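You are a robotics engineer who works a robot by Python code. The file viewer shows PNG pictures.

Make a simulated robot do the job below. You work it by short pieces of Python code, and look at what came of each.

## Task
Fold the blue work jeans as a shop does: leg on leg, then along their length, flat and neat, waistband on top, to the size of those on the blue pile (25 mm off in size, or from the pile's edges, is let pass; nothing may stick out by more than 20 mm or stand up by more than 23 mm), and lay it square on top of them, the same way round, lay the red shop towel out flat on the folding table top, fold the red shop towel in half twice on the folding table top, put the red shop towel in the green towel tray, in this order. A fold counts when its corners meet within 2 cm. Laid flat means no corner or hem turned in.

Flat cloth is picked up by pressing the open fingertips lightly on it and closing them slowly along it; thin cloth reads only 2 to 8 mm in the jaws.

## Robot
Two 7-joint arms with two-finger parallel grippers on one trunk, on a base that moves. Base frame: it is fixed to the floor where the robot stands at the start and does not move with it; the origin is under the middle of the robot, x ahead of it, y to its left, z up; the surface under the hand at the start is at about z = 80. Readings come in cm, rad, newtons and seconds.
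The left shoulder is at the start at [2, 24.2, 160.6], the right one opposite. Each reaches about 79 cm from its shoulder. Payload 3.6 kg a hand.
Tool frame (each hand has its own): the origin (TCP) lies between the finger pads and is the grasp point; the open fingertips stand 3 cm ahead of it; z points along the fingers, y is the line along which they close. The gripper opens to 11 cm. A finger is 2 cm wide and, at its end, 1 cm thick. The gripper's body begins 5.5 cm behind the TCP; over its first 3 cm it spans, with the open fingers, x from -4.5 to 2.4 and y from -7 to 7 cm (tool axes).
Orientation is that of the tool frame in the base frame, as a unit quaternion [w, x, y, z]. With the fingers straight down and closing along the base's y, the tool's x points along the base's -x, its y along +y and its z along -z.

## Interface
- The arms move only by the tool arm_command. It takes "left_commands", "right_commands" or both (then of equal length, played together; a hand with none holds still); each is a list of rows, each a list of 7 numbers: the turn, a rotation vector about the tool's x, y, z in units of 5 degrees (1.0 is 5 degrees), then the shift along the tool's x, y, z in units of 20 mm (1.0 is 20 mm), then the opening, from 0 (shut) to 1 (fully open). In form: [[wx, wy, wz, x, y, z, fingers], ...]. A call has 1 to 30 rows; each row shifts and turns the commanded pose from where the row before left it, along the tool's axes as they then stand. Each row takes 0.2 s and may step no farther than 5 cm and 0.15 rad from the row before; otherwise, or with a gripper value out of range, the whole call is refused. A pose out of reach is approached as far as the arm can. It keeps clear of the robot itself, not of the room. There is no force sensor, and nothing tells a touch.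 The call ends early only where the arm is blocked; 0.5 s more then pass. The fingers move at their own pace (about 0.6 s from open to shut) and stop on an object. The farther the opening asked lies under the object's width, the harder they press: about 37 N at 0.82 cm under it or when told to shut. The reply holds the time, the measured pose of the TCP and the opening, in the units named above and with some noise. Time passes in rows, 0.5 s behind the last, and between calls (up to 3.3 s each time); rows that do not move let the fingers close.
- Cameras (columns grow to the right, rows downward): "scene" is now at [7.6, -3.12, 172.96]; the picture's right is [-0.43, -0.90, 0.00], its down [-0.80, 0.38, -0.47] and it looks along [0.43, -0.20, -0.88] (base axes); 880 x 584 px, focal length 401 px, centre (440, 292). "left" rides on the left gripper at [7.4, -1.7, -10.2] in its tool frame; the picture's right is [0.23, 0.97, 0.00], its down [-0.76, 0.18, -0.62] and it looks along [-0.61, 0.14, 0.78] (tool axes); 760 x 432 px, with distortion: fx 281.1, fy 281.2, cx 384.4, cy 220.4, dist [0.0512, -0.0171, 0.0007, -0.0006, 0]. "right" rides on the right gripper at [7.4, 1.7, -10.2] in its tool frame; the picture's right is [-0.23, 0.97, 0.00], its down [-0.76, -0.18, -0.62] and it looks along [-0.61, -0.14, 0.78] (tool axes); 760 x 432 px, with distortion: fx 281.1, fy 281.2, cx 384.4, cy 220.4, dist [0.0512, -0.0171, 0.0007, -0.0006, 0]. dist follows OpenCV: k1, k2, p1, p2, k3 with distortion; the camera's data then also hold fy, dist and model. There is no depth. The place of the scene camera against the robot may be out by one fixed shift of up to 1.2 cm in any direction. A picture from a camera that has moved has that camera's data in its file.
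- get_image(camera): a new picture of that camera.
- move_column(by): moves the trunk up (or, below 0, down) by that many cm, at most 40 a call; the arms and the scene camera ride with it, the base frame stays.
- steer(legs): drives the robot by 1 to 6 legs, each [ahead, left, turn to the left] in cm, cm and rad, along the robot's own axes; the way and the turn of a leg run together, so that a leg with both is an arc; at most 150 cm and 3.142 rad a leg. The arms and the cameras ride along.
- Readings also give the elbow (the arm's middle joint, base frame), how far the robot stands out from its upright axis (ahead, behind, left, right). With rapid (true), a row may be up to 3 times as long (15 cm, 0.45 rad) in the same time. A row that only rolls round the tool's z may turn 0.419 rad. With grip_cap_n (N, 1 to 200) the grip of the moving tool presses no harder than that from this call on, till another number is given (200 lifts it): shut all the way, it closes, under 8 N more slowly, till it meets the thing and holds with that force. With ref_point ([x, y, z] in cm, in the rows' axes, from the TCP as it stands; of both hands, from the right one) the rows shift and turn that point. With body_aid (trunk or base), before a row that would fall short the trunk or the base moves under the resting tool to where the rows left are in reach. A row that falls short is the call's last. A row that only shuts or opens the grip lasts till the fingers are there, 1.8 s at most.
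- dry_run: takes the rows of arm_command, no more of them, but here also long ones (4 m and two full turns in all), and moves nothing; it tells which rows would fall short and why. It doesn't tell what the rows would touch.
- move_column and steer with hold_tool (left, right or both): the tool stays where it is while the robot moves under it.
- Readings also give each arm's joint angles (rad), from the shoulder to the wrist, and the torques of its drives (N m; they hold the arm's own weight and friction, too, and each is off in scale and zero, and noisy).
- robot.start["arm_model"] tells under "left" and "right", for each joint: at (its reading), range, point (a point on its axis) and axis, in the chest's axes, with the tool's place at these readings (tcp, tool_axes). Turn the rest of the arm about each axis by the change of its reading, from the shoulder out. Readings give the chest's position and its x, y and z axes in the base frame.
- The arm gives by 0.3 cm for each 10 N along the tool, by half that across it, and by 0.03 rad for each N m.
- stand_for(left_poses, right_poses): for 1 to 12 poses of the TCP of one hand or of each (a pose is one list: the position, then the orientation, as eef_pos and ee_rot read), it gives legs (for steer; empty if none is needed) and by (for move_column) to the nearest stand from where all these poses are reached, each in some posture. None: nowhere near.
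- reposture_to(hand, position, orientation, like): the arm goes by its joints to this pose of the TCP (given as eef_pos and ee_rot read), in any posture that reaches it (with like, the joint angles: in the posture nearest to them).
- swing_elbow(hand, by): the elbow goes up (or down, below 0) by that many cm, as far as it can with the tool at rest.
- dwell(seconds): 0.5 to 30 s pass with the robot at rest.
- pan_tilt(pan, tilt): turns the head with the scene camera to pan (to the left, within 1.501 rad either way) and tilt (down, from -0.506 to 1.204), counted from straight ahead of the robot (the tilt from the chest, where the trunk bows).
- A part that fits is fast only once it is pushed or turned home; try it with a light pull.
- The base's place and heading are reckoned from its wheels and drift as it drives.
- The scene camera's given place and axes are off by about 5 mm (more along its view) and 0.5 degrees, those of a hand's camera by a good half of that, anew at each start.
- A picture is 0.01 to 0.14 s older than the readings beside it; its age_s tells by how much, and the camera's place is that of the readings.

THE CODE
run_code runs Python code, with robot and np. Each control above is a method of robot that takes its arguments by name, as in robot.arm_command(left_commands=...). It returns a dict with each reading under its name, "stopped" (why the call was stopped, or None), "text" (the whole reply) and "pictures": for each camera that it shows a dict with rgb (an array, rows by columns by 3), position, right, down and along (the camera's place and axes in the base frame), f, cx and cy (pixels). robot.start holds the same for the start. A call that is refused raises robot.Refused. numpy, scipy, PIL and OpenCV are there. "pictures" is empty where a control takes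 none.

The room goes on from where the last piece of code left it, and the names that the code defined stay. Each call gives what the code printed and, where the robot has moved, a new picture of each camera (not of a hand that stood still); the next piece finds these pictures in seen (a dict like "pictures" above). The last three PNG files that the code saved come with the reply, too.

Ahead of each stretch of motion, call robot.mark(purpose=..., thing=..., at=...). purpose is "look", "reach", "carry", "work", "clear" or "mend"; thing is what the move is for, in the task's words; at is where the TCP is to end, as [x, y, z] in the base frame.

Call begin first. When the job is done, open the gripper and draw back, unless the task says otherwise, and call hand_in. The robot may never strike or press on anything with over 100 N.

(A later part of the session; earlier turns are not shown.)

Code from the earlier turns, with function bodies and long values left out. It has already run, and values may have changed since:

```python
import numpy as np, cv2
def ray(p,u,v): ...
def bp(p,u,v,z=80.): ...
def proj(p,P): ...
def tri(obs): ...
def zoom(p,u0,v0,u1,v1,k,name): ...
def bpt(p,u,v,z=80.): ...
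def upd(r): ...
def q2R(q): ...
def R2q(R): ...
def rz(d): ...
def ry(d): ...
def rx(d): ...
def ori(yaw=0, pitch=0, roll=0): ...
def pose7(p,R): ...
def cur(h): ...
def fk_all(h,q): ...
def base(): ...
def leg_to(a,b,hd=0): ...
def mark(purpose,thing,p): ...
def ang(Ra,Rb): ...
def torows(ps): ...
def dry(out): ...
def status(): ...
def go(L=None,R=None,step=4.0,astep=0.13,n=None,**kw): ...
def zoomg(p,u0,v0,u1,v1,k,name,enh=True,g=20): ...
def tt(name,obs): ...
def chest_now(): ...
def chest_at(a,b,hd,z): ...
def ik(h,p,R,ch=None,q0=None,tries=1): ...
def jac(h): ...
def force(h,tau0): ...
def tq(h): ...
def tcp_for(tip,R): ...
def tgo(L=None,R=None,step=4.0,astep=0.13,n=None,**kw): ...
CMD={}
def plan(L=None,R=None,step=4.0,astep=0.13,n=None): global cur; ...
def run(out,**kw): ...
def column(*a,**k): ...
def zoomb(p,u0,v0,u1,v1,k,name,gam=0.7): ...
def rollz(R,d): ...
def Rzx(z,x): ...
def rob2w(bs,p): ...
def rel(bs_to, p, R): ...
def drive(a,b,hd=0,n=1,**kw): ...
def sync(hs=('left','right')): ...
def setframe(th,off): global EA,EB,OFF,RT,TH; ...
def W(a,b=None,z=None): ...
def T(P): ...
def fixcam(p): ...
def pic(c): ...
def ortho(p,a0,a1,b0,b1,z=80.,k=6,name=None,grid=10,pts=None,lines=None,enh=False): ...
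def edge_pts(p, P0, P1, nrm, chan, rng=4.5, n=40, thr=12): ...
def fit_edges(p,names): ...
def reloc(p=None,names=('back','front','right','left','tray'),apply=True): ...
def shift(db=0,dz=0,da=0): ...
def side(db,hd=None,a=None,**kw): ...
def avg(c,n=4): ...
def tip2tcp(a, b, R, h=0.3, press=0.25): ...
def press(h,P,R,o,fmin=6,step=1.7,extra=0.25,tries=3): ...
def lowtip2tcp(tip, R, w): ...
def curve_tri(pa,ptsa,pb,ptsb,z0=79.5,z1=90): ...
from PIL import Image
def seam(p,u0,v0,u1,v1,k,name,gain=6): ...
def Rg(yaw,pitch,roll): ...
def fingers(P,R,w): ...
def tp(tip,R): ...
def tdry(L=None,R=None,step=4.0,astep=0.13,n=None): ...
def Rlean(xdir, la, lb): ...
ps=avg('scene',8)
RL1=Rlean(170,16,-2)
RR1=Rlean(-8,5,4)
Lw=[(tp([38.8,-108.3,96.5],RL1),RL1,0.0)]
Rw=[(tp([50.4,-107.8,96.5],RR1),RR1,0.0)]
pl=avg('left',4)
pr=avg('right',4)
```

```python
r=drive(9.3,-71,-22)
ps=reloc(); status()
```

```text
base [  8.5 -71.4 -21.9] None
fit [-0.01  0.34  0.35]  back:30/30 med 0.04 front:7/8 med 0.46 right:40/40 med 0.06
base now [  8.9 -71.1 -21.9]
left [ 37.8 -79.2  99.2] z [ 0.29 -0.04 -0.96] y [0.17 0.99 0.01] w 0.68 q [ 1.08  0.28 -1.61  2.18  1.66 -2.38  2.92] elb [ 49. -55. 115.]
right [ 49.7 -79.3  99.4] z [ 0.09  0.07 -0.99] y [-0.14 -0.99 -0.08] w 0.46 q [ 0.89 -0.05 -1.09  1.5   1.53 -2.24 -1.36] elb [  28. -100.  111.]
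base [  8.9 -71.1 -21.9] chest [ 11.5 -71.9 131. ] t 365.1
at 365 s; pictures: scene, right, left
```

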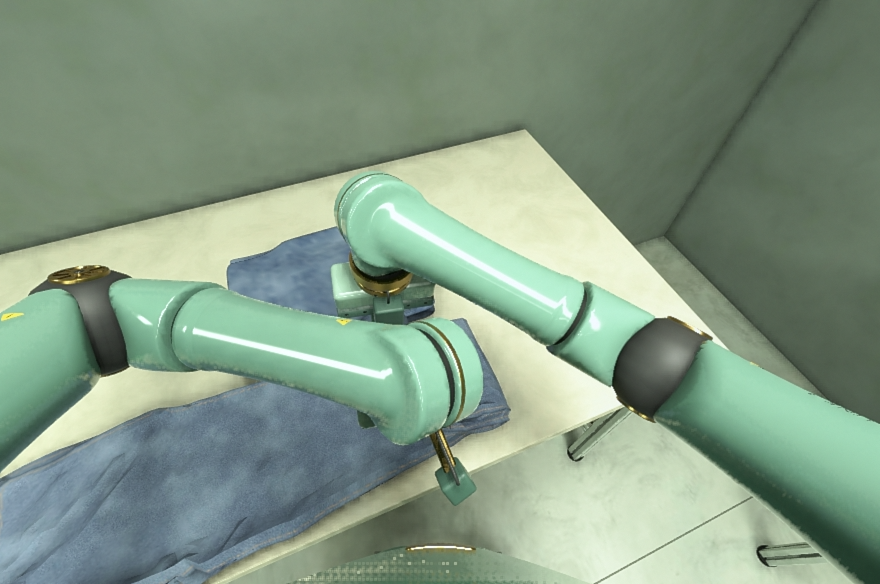

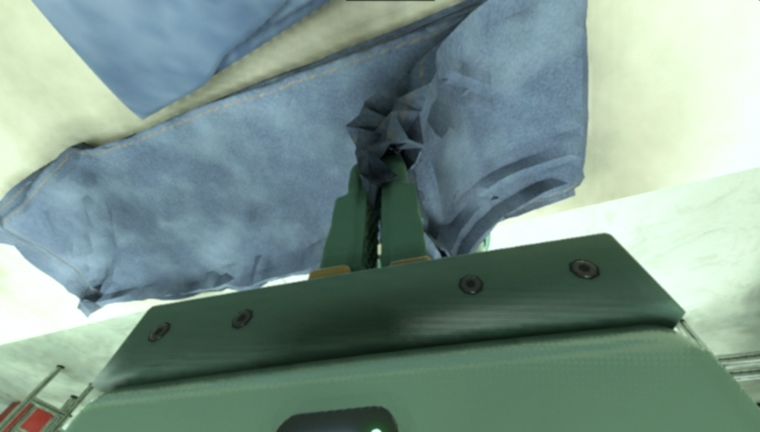

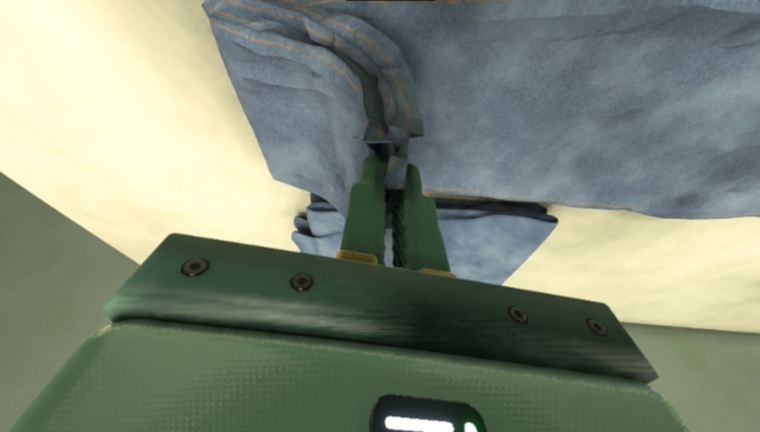

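```python
pl=avg('left',4); pr=avg('right',4); ps=avg('scene',4)
tt('fold near',[(ps,510,411),(pl,215,42),(pr,585,178)])
tt('fold near low',[(ps,508,422),(pl,203,6),(pr,574,194)])
tt('fold far',[(ps,466,319),(pl,272,179)])
for uv in [(0,225),(40,272),(85,316),(75,145),(4,200)]: print(uv,bpt(pr,*uv,81.5).round(1))
ortho(ps,25,95,-110,-20,z=81.5,k=10,name='o.png',enh=True)
```

```text
fold near [ 37.9 -93.5  83.2] [(-4.2, -7.7), (-10.4, -18.7), (-3.1, 2.3)]
fold near low [ 36.1 -92.9  83. ] [(-0.8, -6.1), (0.0, -13.2), (-0.5, 2.0)]
fold far [ 54.8 -93.7  82.9] [(-2.3, -0.1), (-3.4, -1.2)]
(0, 225) [ 53.8 -19.8  81.5]
(40, 272) [ 45.2 -15.7  81.5]
(85, 316) [ 34.5 -12.   81.5]
(75, 145) [ 58.2 -43.1  81.5]
(4, 200) [ 56.3 -25.5  81.5]
at 366 s; pictures: o.png
```

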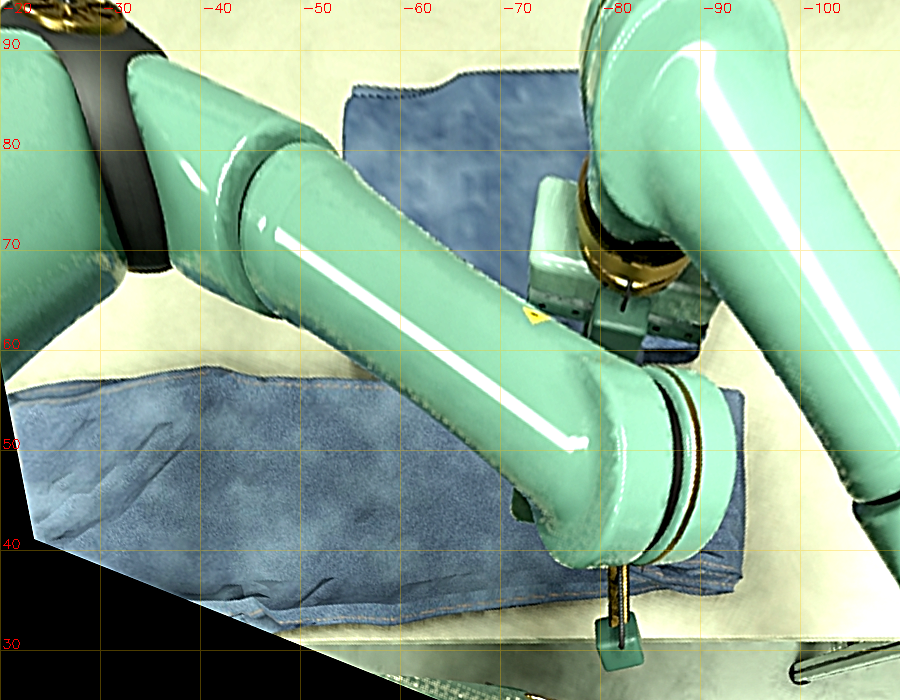

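```python
def relw(bs,way): return [(*rel(bs,p,R),o) for p,R,o in way]
for bs in [(8.9,-57,-22),(8.9,-60,-15),(8.9,-62,-10),(8.9,-63,-5)]:
    RLe=Rlean(175,15,-32); RRe=Rlean(-5,5,-32); RLm=Rlean(172,15,-17); RRm=Rlean(-6,5,-14)
    Lw=[(CMD['left'][0],CMD['left'][1],0.),(tp([38.7,-73.5,90],RLm),RLm,0.),(tp([38.7,-70.5,83.5],RLe),RLe,0.),(tp([38.7,-70.5,83.5],RLe)-5*RLe[:,2],RLe,0.)]
    Rw=[(CMD['right'][0],CMD['right'][1],0.),(tp([50.3,-73.3,90],RRm),RRm,0.),(tp([50.3,-70.3,83.5],RRe),RRe,0.),(tp([50.3,-70.3,83.5],RRe)-5*RRe[:,2],RRe,0.)]
    print(bs,tdry(relw(bs,Lw),relw(bs,Rw),n=[6,4,4,2]))
```

```text
(8.9, -57, -22) OK
(8.9, -60, -15) OK
(8.9, -62, -10) OK
(8.9, -63, -5) OK
at 366 s; pictures: scene
```

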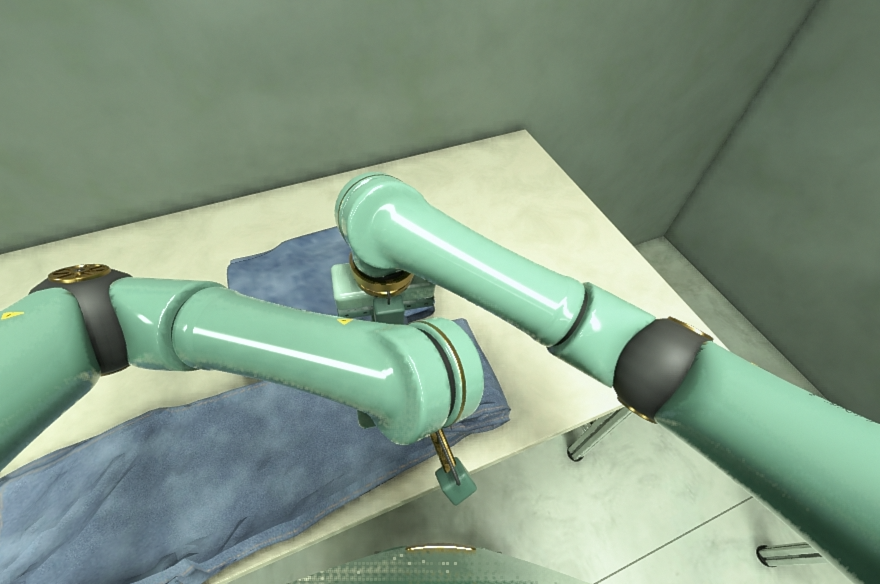

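```python
r=drive(8.9,-59,-12,hold_tool='both')
ps=reloc(); status()
RLe=Rlean(175,15,-32); RRe=Rlean(-5,5,-32); RLm=Rlean(172,15,-17); RRm=Rlean(-6,5,-14)
Lw=[(tp([38.7,-74,90.5],RLm),RLm,0.),(tp([38.7,-71.3,85],RLe),RLe,0.)]
Rw=[(tp([50.3,-74,90.5],RRm),RRm,0.),(tp([50.3,-71.3,85],RRe),RRe,0.)]
tgo(L=Lw,R=Rw,n=[4,4])
status()
ps=avg('scene',4)
ortho(ps,25,95,-110,-5,z=81.5,k=10,name='o.png',enh=True)
```

```text
base [  9.8 -59.2 -11.4] None
fit [-0.11  0.26 -0.25]  back:39/39 med 0.04 front:13/13 med 0.22 right:29/34 med 0.03
base now [ 10.1 -59.5 -11.5]
left [ 38.4 -79.2  99.3] z [ 0.29 -0.04 -0.96] y [0.16 0.99 0.01] w 0.68 q [ 1.03 -0.22 -1.53  1.57  1.5  -2.26  2.53] elb [ 41. -51. 114.]
right [ 50.2 -79.2  99.4] z [ 0.09  0.07 -0.99] y [-0.13 -0.99 -0.09] w 0.46 q [ 0.8   0.44 -0.9   1.81  1.67 -2.25 -1.41] elb [ 27. -99. 111.]
base [ 10.1 -59.5 -11.5] chest [ 11.9 -59.8 131.1] t 368.8
left err [-0.03 -0.02  0.15] 0.6 w 0.65 rows 8
right err [-0.2   0.1   0.31] 0.3 w 0.48 rows 8
left [ 37.9 -69.8  87.6] z [ 0.27 -0.51 -0.82] y [ 0.09  0.86 -0.5 ] w 0.65 q [ 0.7   0.36 -1.63  1.92  0.54 -1.28  2.27] elb [ 38. -32. 107.]
right [ 49.8 -69.6  87.8] z [ 0.08 -0.53 -0.85] y [-0.08 -0.85  0.52] w 0.48 q [ 0.84 -0.09 -1.39  1.15  1.28 -2.4  -1.19] elb [ 32. -83. 109.]
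base [ 10.1 -59.5 -11.5] chest [ 11.9 -59.8 131.1] t 371.0
at 371 s; pictures: scene, right, left, o.png
```

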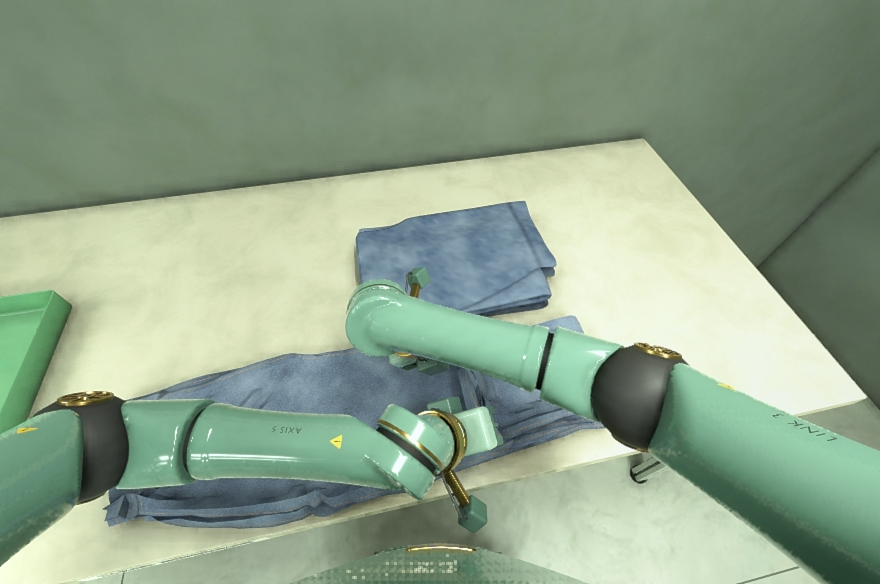

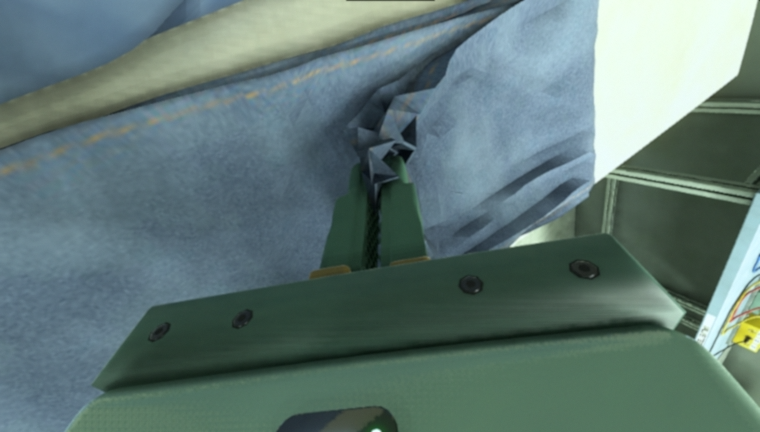

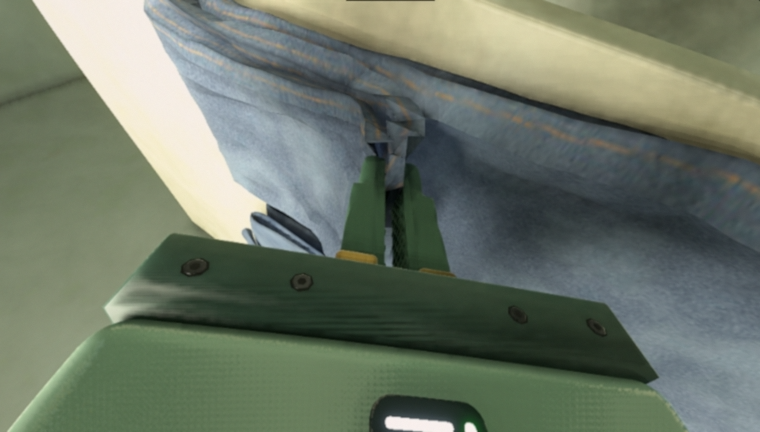

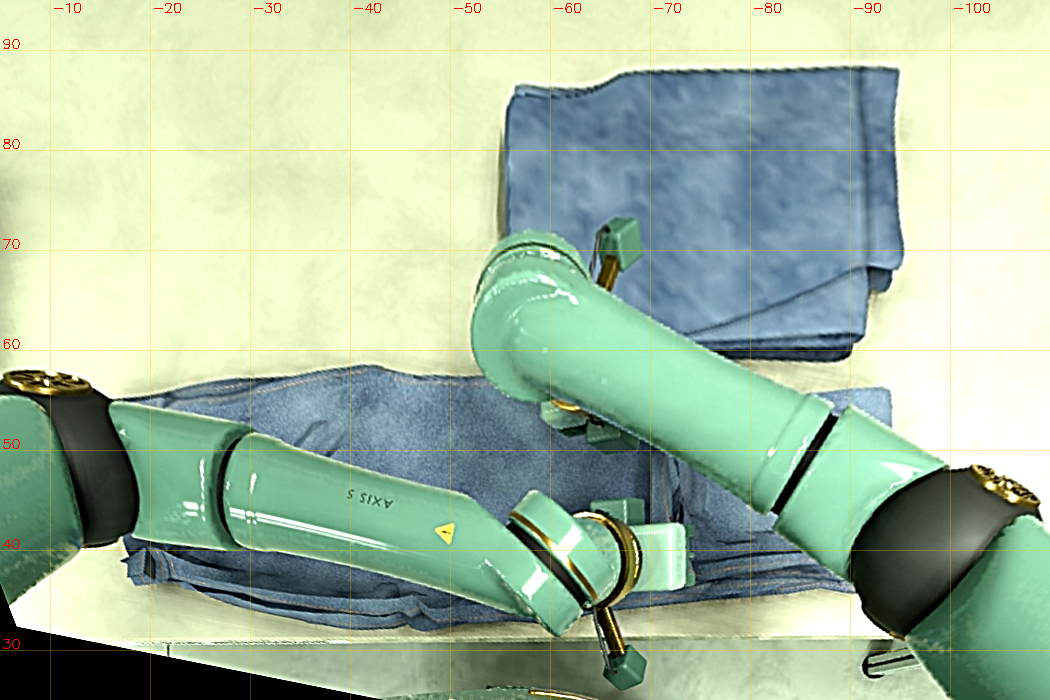

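```python
tL0=tq('left'); tR0=tq('right')
RLe=Rlean(175,15,-38); RRe=Rlean(-5,5,-36)
Lw=[(tp([38.7,-68.3,83.0],RLe),RLe,0.)]
Rw=[(tp([50.3,-68.5,83.0],RRe),RRe,0.)]
tgo(L=Lw,R=Rw,n=[4])
status(); print(force('left',tL0),force('right',tR0))
ps=avg('scene',4); pl=avg('left',4); pr=avg('right',4)
ortho(ps,25,95,-110,-5,z=82,k=10,name='o.png',enh=True)
```

```text
left err [-0.1  -0.2   0.19] 0.4 w 0.64 rows 4
right err [-0.1  -0.01 -0.1 ] 0.1 w 0.49 rows 4
left [ 37.8 -66.7  85.5] z [ 0.26 -0.59 -0.76] y [ 0.09  0.8  -0.59] w 0.64 q [ 0.65  0.49 -1.66  1.92  0.32 -1.01  2.26] elb [ 37. -27. 107.]
right [ 49.9 -66.8  85.3] z [ 0.09 -0.58 -0.81] y [-0.09 -0.81  0.58] w 0.49 q [ 0.84 -0.26 -1.47  0.86  1.17 -2.24 -1.28] elb [ 32. -77. 110.]
base [ 10.1 -59.5 -11.5] chest [ 11.9 -59.8 131.2] t 372.3
[-0.7 -2.3  0.3] [ 2.3 -1.7 -1.3]
at 372 s; pictures: scene, right, left, o.png
```

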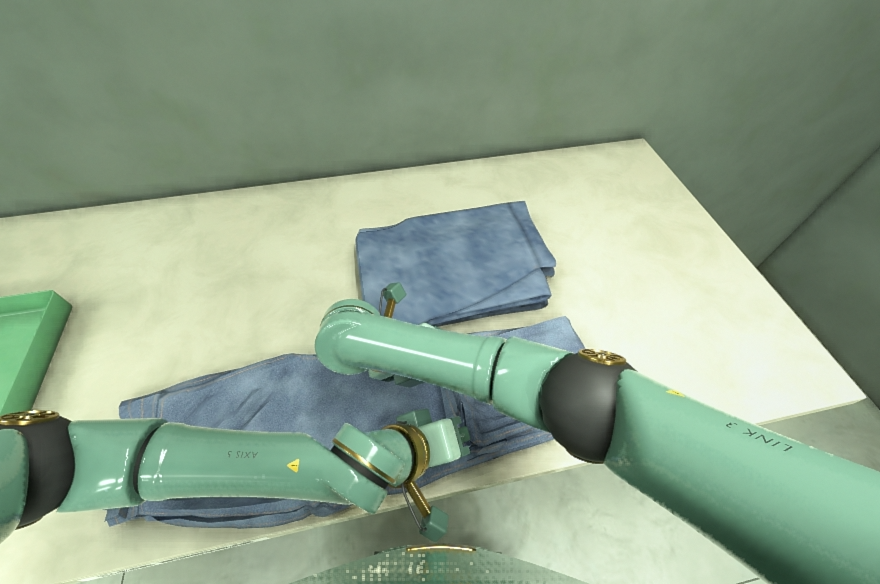

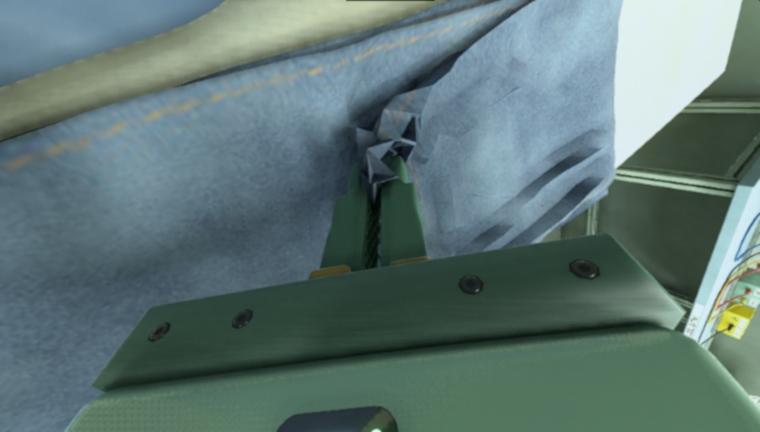

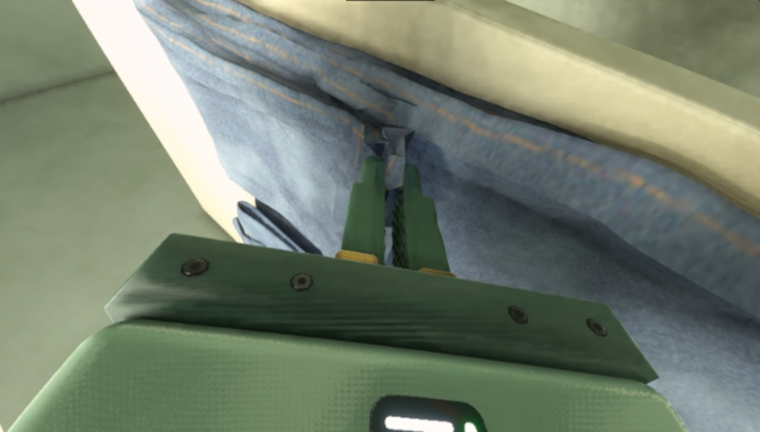

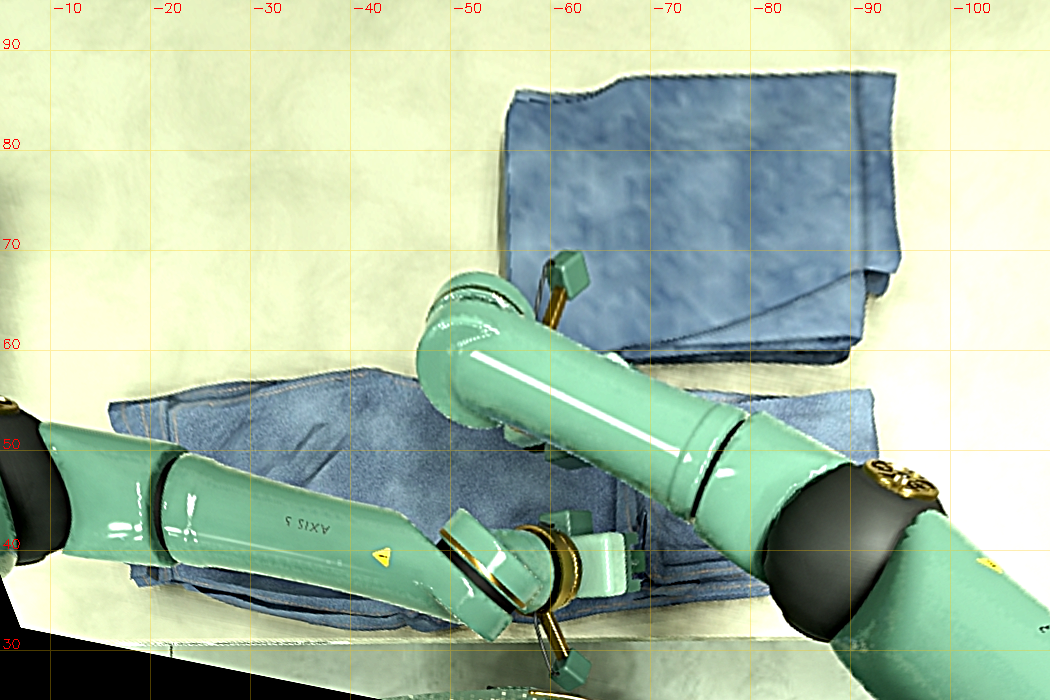

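```python
PLc,RLc=CMD['left']; PRc,RRc=CMD['right']
RLn=Rlean(175,15,-10); RRn=Rlean(-5,5,-10)
Lw=[(PLc+[0,0,-0.4],RLc,0.2),(PLc-3.3*RLc[:,2],RLc,0.22),(tp([39,-66,92],RLn),RLn,0.55)]
Rw=[(PRc+[0,0,-0.4],RRc,0.2),(PRc-3.3*RRc[:,2],RRc,0.22),(tp([51.5,-66,92],RRn),RRn,0.55)]
print(tdry(Lw,Rw,n=[3,3,5]))
mark('clear','blue work jeans',Rw[-1][0])
tgo(L=Lw,R=Rw,n=[3,3,5])
status()
pl=avg('left',4); pr=avg('right',4)
```

```text
OK
left err [-0.14  0.07  0.21] 0.3 w 6.08 rows 11
right err [ 0.06 -0.07  0.04] 0.4 w 6.09 rows 11
left [ 38.1 -65.4  95.1] z [ 0.26 -0.17 -0.95] y [ 0.09  0.98 -0.15] w 6.08 q [ 0.88  0.29 -1.56  2.12  1.23 -2.07  2.54] elb [ 42. -35. 110.]
right [ 51.3 -65.5  95. ] z [ 0.09 -0.18 -0.98] y [-0.08 -0.98  0.17] w 6.09 q [ 0.85 -0.02 -1.16  1.44  1.44 -2.39 -1.22] elb [ 32. -85. 110.]
base [ 10.1 -59.5 -11.5] chest [ 11.9 -59.8 131.1] t 375.0
at 375 s; pictures: scene, right, left
```

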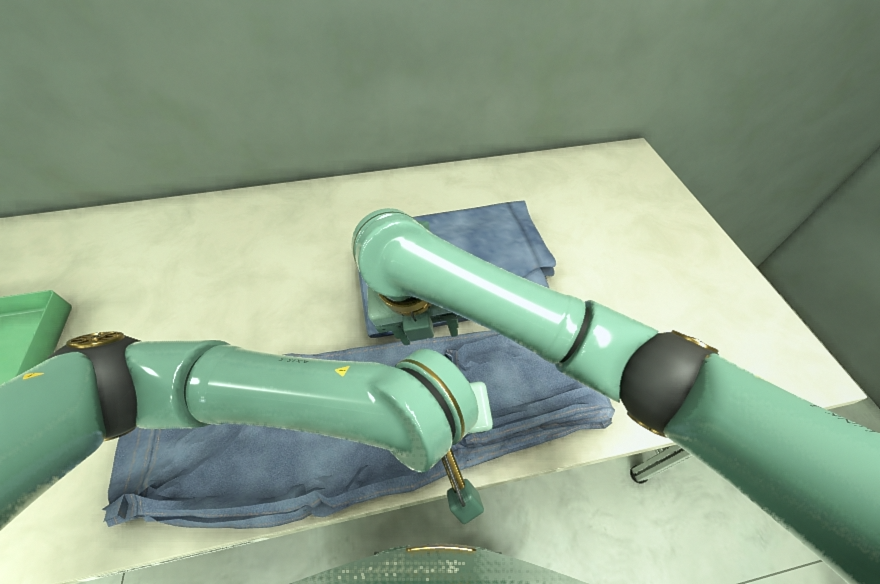

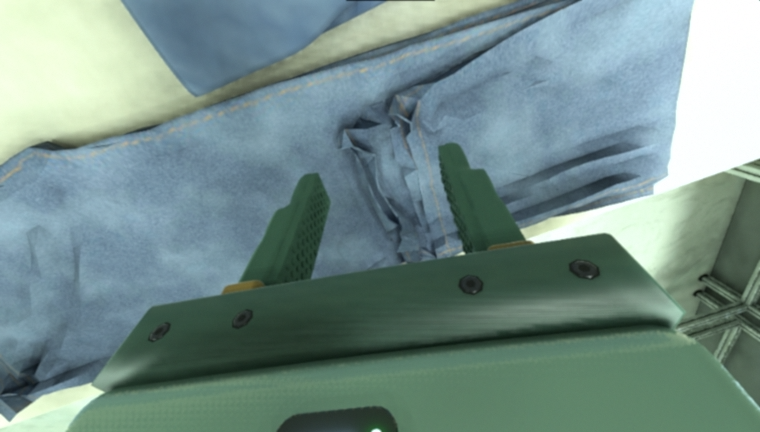

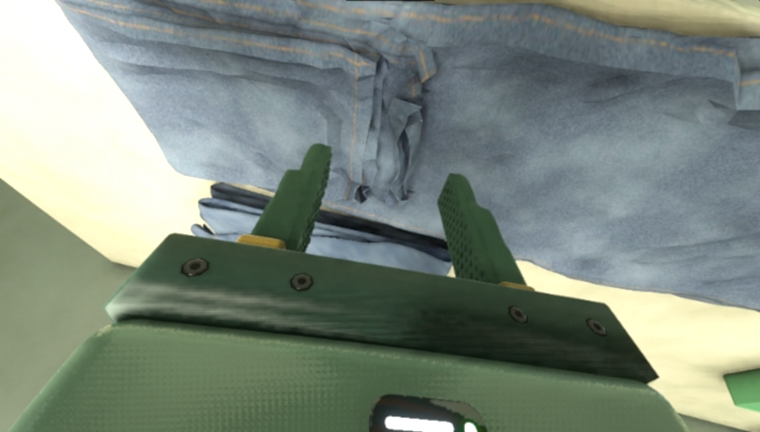

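```python
ps=avg('scene',6)
zoomb(pr,310,60,510,270,5,'z.png')
zoomb(pl,300,10,480,220,5,'z2.png')
Rm=[ortho(p,30,60,-80,-58,z=z,k=16,grid=5) for z in (82,83,84) for p in (pl,pr)]
Image.fromarray(np.concatenate([np.concatenate(Rm[0::2],1),np.concatenate(Rm[1::2],1)],0)).save('o.png')
```

```text
at 375 s; pictures: z.png, z2.png, o.png
```

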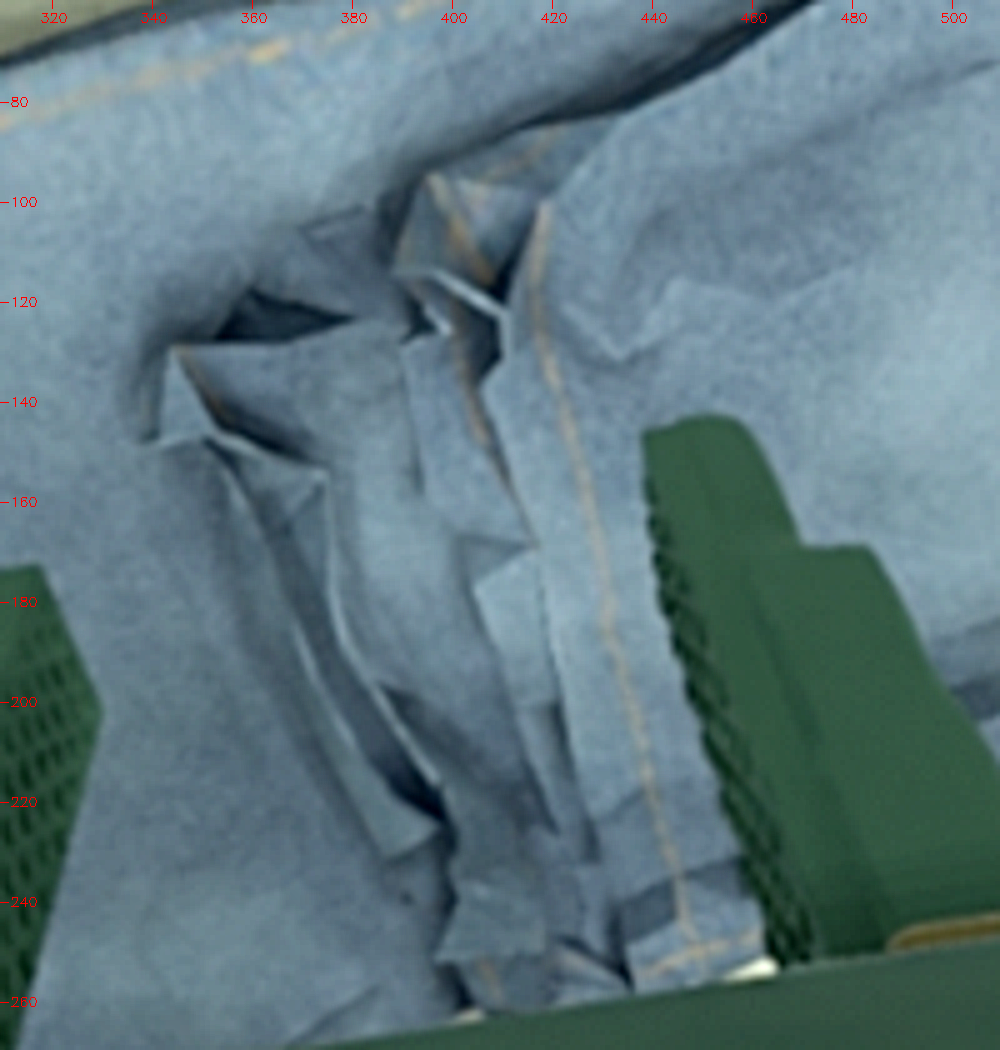

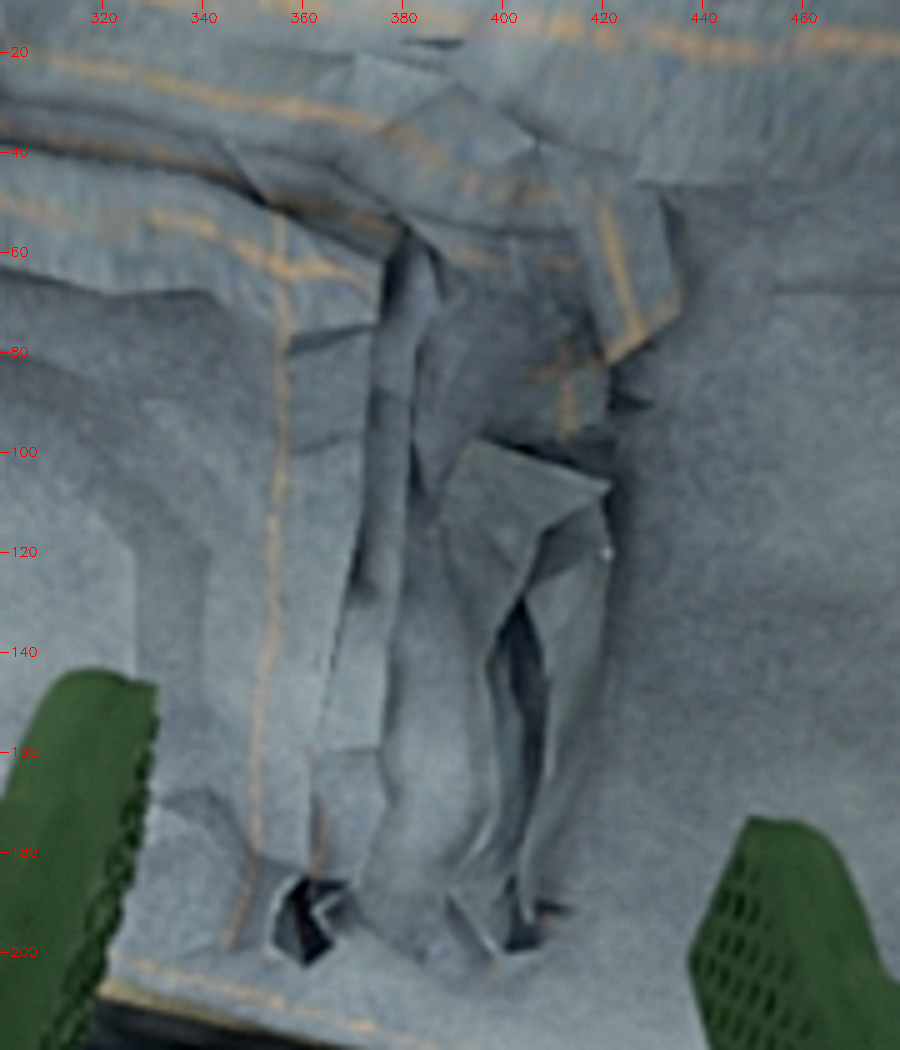

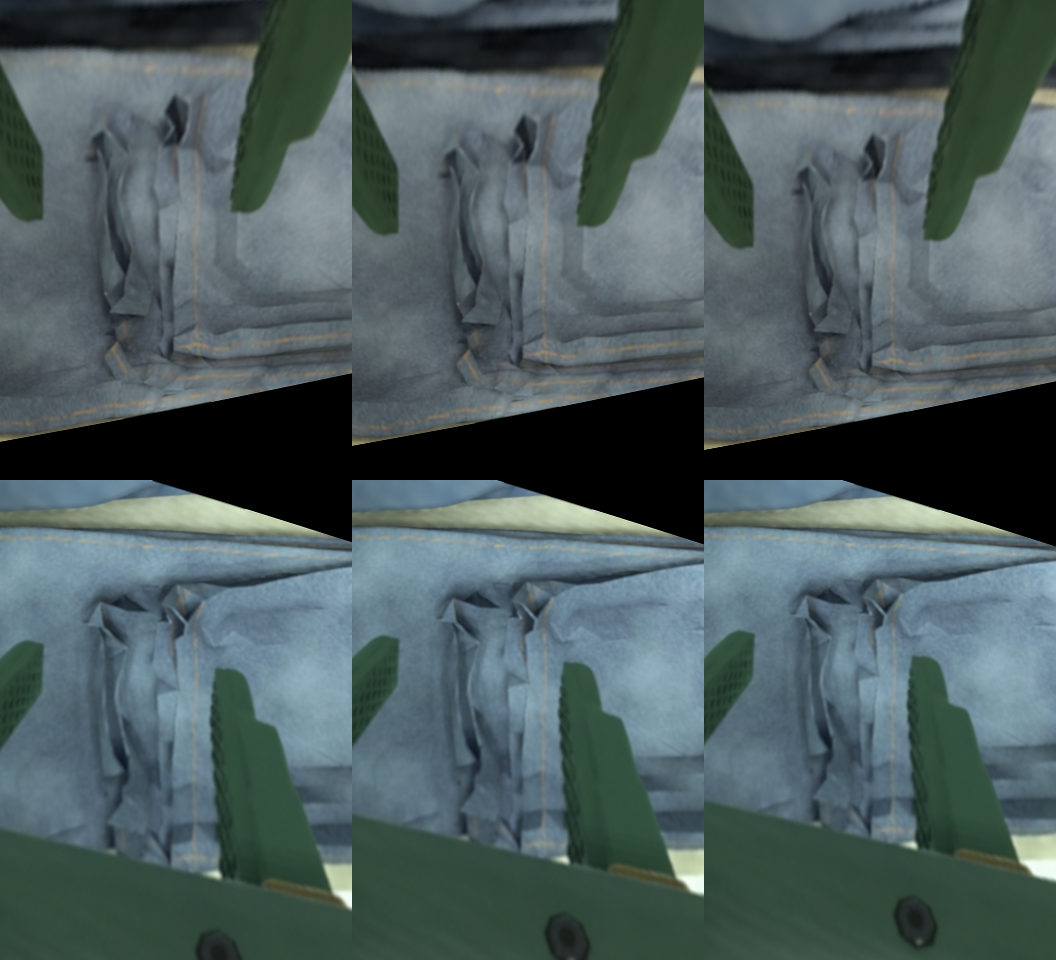

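```python
tt('far tip upper',[(pr,345,129),(pl,400,200)])
tt('far tip upper2',[(pr,350,146),(pl,399,193)])
tt('ridge',[(pr,375,154),(pl,389,188)])
tt('ridge near',[(pr,398,219),(pl,404,128)])
tt('near tip',[(pr,397,251),(pl,421,107)])
tt('lower far tip',[(pr,396,95),(pl,361,202)])
tt('stitch corner',[(pr,447,249),(pl,356,63)])
tt('lower mid',[(pr,416,169),(pl,362,160)])
tt('lower mid2',[(pr,405,177),(pl,376,159)])
```

```text
far tip upper [ 52.3 -64.4  81.6] [(1.0, -0.3), (0.8, 0.2)]
far tip upper2 [ 50.9 -64.5  81.9] [(3.4, -1.1), (2.6, 0.9)]
ridge [ 49.7 -66.   82.6] [(-0.1, 0.0), (-0.1, -0.0)]
ridge near [ 42.6 -65.9  82.2] [(-0.9, 0.3), (-1.1, -0.3)]
near tip [ 39.7 -64.9  83.4] [(0.2, -0.1), (0.4, 0.1)]
lower far tip [ 53.5 -69.   82.3] [(-1.5, 0.5), (-1.0, -0.2)]
stitch corner [ 37.8 -69.9  83.4] [(0.9, -0.1), (1.4, 0.3)]
lower mid [ 47.  -69.1  82.4] [(0.6, -0.1), (0.6, 0.1)]
lower mid2 [ 46.6 -67.9  82.3] [(-0.4, 0.1), (-0.3, -0.1)]
at 375 s; pictures: none, as the robot has not moved
```

```python
mark('reach','blue work jeans: waistband',[45,-18,83.5])
r=drive(9.5,-14,-11.5)
ps=reloc(); status()
ps=avg('scene',6); pl=avg('left',6); pr=avg('right',6)
ortho(ps,25,95,-105,0,z=82,k=10,name='o.png',enh=True)
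```

```text
base [  8.8 -15.  -10.6] None
fit [-0.02  0.86 -0.03]  back:33/33 med 0.04 front:14/15 med 0.15 right:13/13 med 0.05 tray:0/2 med 2.46
base now [  9.6 -15.  -10.6]
left [ 38.  -20.9  95. ] z [ 0.26 -0.17 -0.95] y [ 0.07  0.99 -0.15] w 6.08 q [ 0.88  0.29 -1.56  2.11  1.23 -2.07  2.54] elb [ 41.  10. 110.]
right [ 51.  -20.7  95. ] z [ 0.09 -0.17 -0.98] y [-0.07 -0.98  0.17] w 6.09 q [ 0.85 -0.02 -1.16  1.44  1.44 -2.39 -1.21] elb [ 32. -41. 110.]
base [  9.6 -15.  -10.6] chest [ 11.7 -15.4 131. ] t 378.7
at 379 s; pictures: scene, right, left, o.png
```

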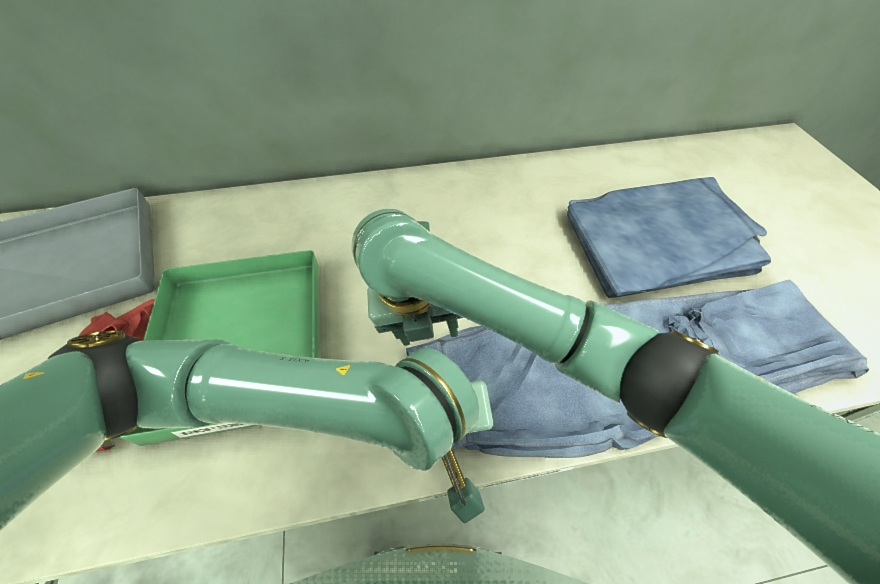

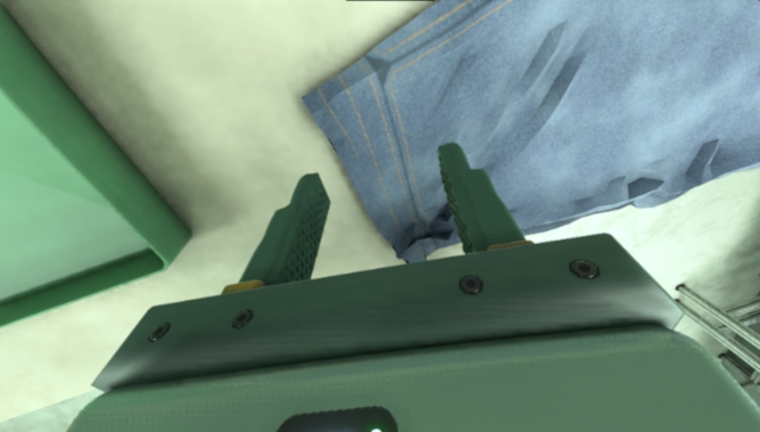

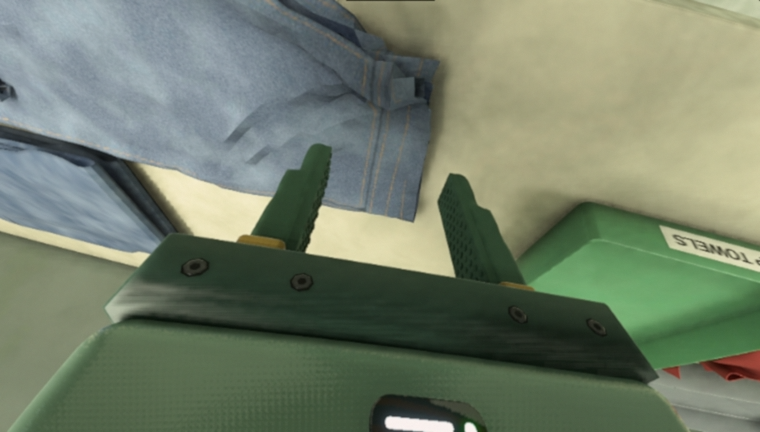

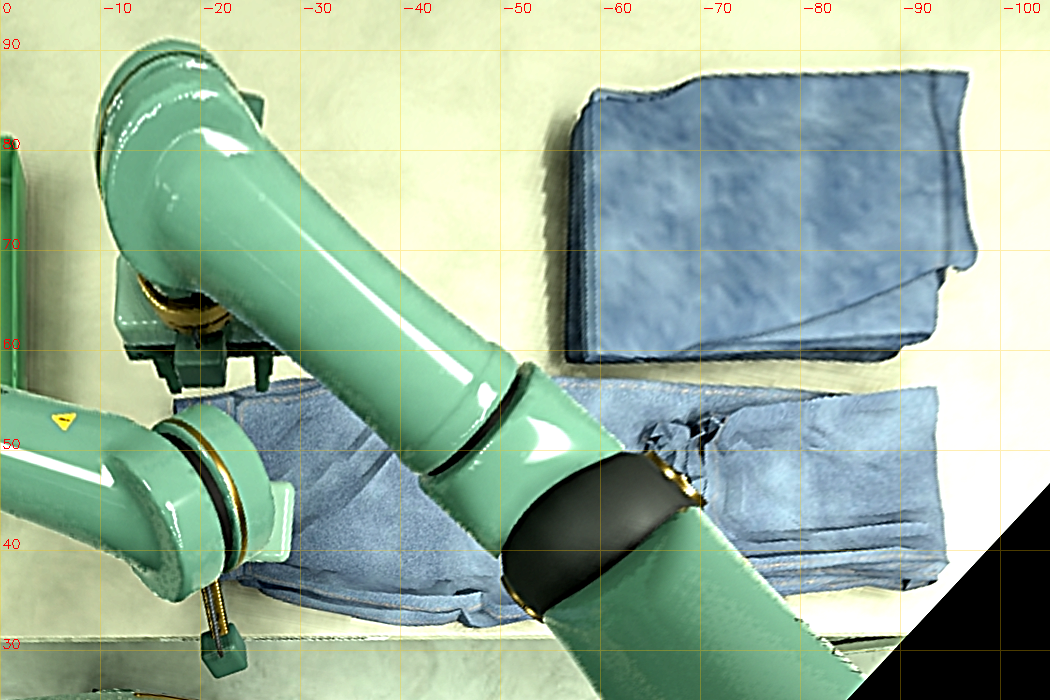

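```python
ortho(pl,30,60,-42,-8,z=81.2,k=30,name='o1.png',grid=5,enh=True)
ortho(pr,30,60,-42,-8,z=81.2,k=30,name='o2.png',grid=5,enh=True)
zoomb(pl,330,40,460,230,6,'z.png')
tt('far corner',[(pl,414,221),(pr,302,97)])
tt('near loop',[(pl,415,78),(pr,408,250)])
```

```text
far corner [ 55.4 -17.3  81.4] [(0.0, -0.0), (0.1, -0.0)]
near loop [ 38.3 -21.3  82.2] [(-0.9, -0.3), (-0.7, 0.2)]
at 379 s; pictures: o1.png, o2.png, z.png
```

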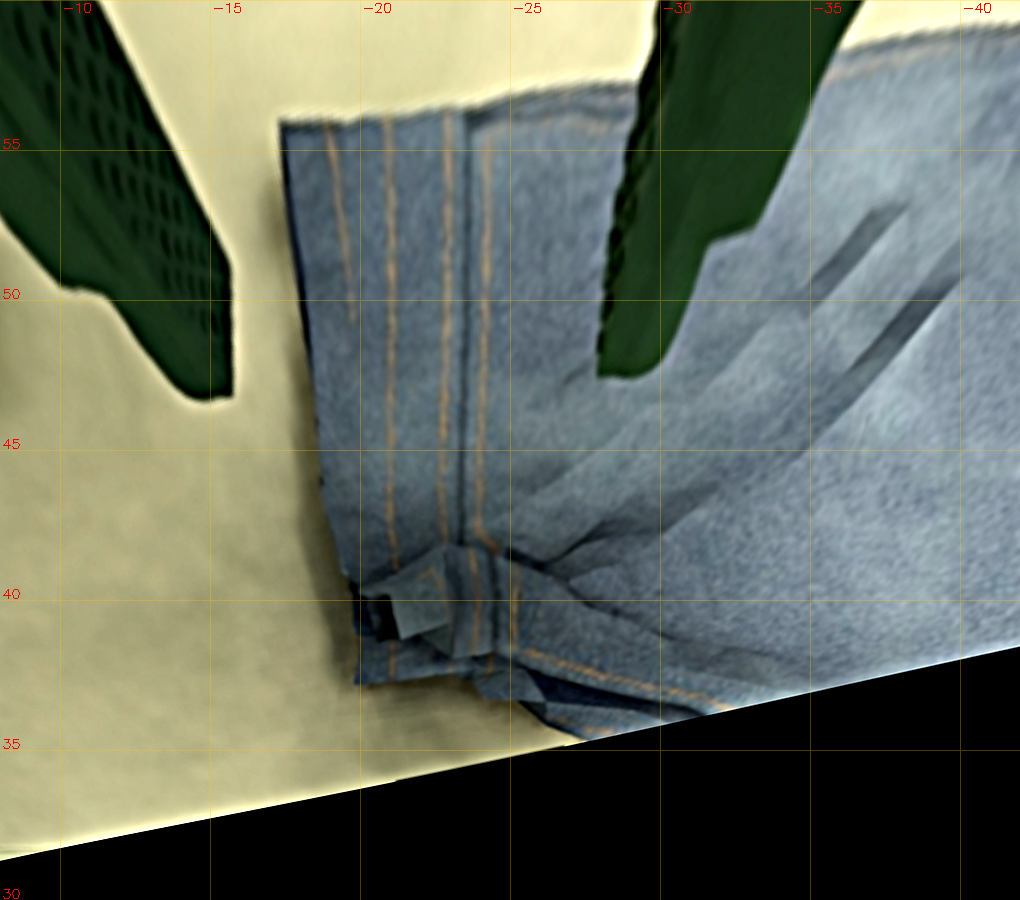

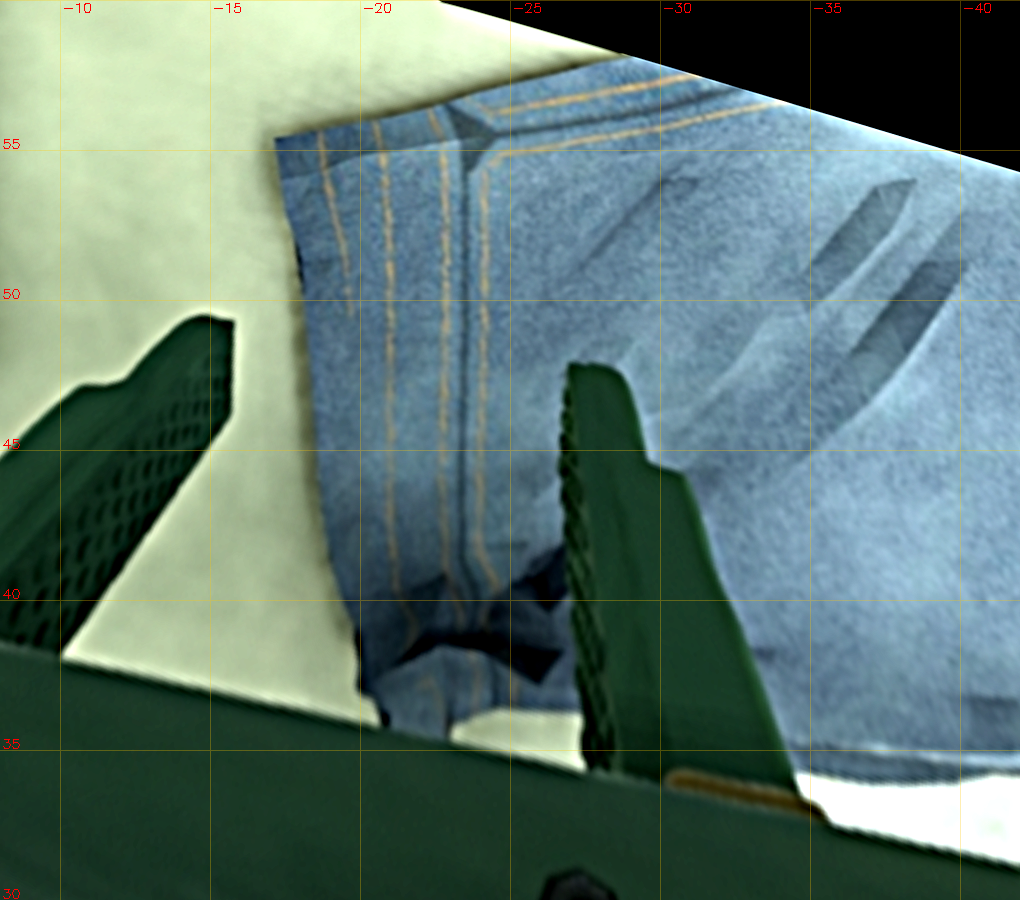

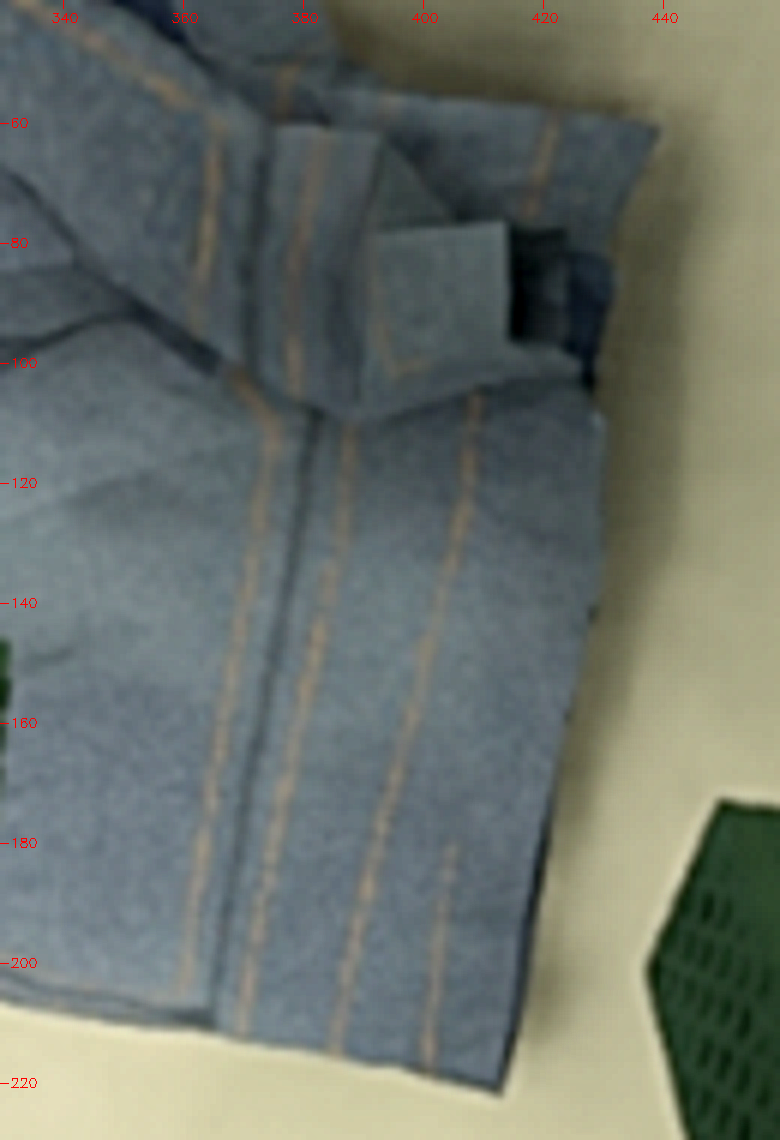

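```python
RLn=Rlean(183,16,-9); RRn=Rlean(4,5,-9)
tL=np.array([41.3,-20.6,80.45]); tR=np.array([52.8,-19.0,80.35])
Lw=[(tp(tL+[0,0,3.5],RLn),RLn,0.5),(tp(tL,RLn),RLn,0.5)]
Rw=[(tp(tR+[0,0,3.5],RRn),RRn,0.5),(tp(tR,RRn),RRn,0.5)]
t=tdry(Lw,Rw,n=[3,3]); print(t)
if t=='OK':
    tL0=tq('left'); tR0=tq('right')
    tgo(L=Lw,R=Rw,n=[3,3])
    status(); print(force('left',tL0),force('right',tR0))
```

```text
OK
left err [-0.11  0.07  0.43] 0.8 w 5.49 rows 6
right err [ 0.06 -0.26  0.3 ] 0.5 w 5.48 rows 6
left [ 40.4 -20.1  83.7] z [ 0.28 -0.14 -0.95] y [-0.04  0.99 -0.16] w 5.49 q [ 0.74  0.31 -1.63  1.78  0.85 -1.65  2.35] elb [ 38.  11. 107.]
right [ 52.6 -18.8  83.6] z [ 0.09 -0.15 -0.99] y [ 0.07 -0.99  0.15] w 5.48 q [ 0.81 -0.15 -1.28  0.96  1.07 -1.76 -1.77] elb [ 32. -36. 109.]
base [  9.6 -15.  -10.6] chest [ 11.5 -15.4 131. ] t 380.5
[ 1.3  2.5 11.2] [-1.3 -3.  10.8]
at 381 s; pictures: scene, right, left
```

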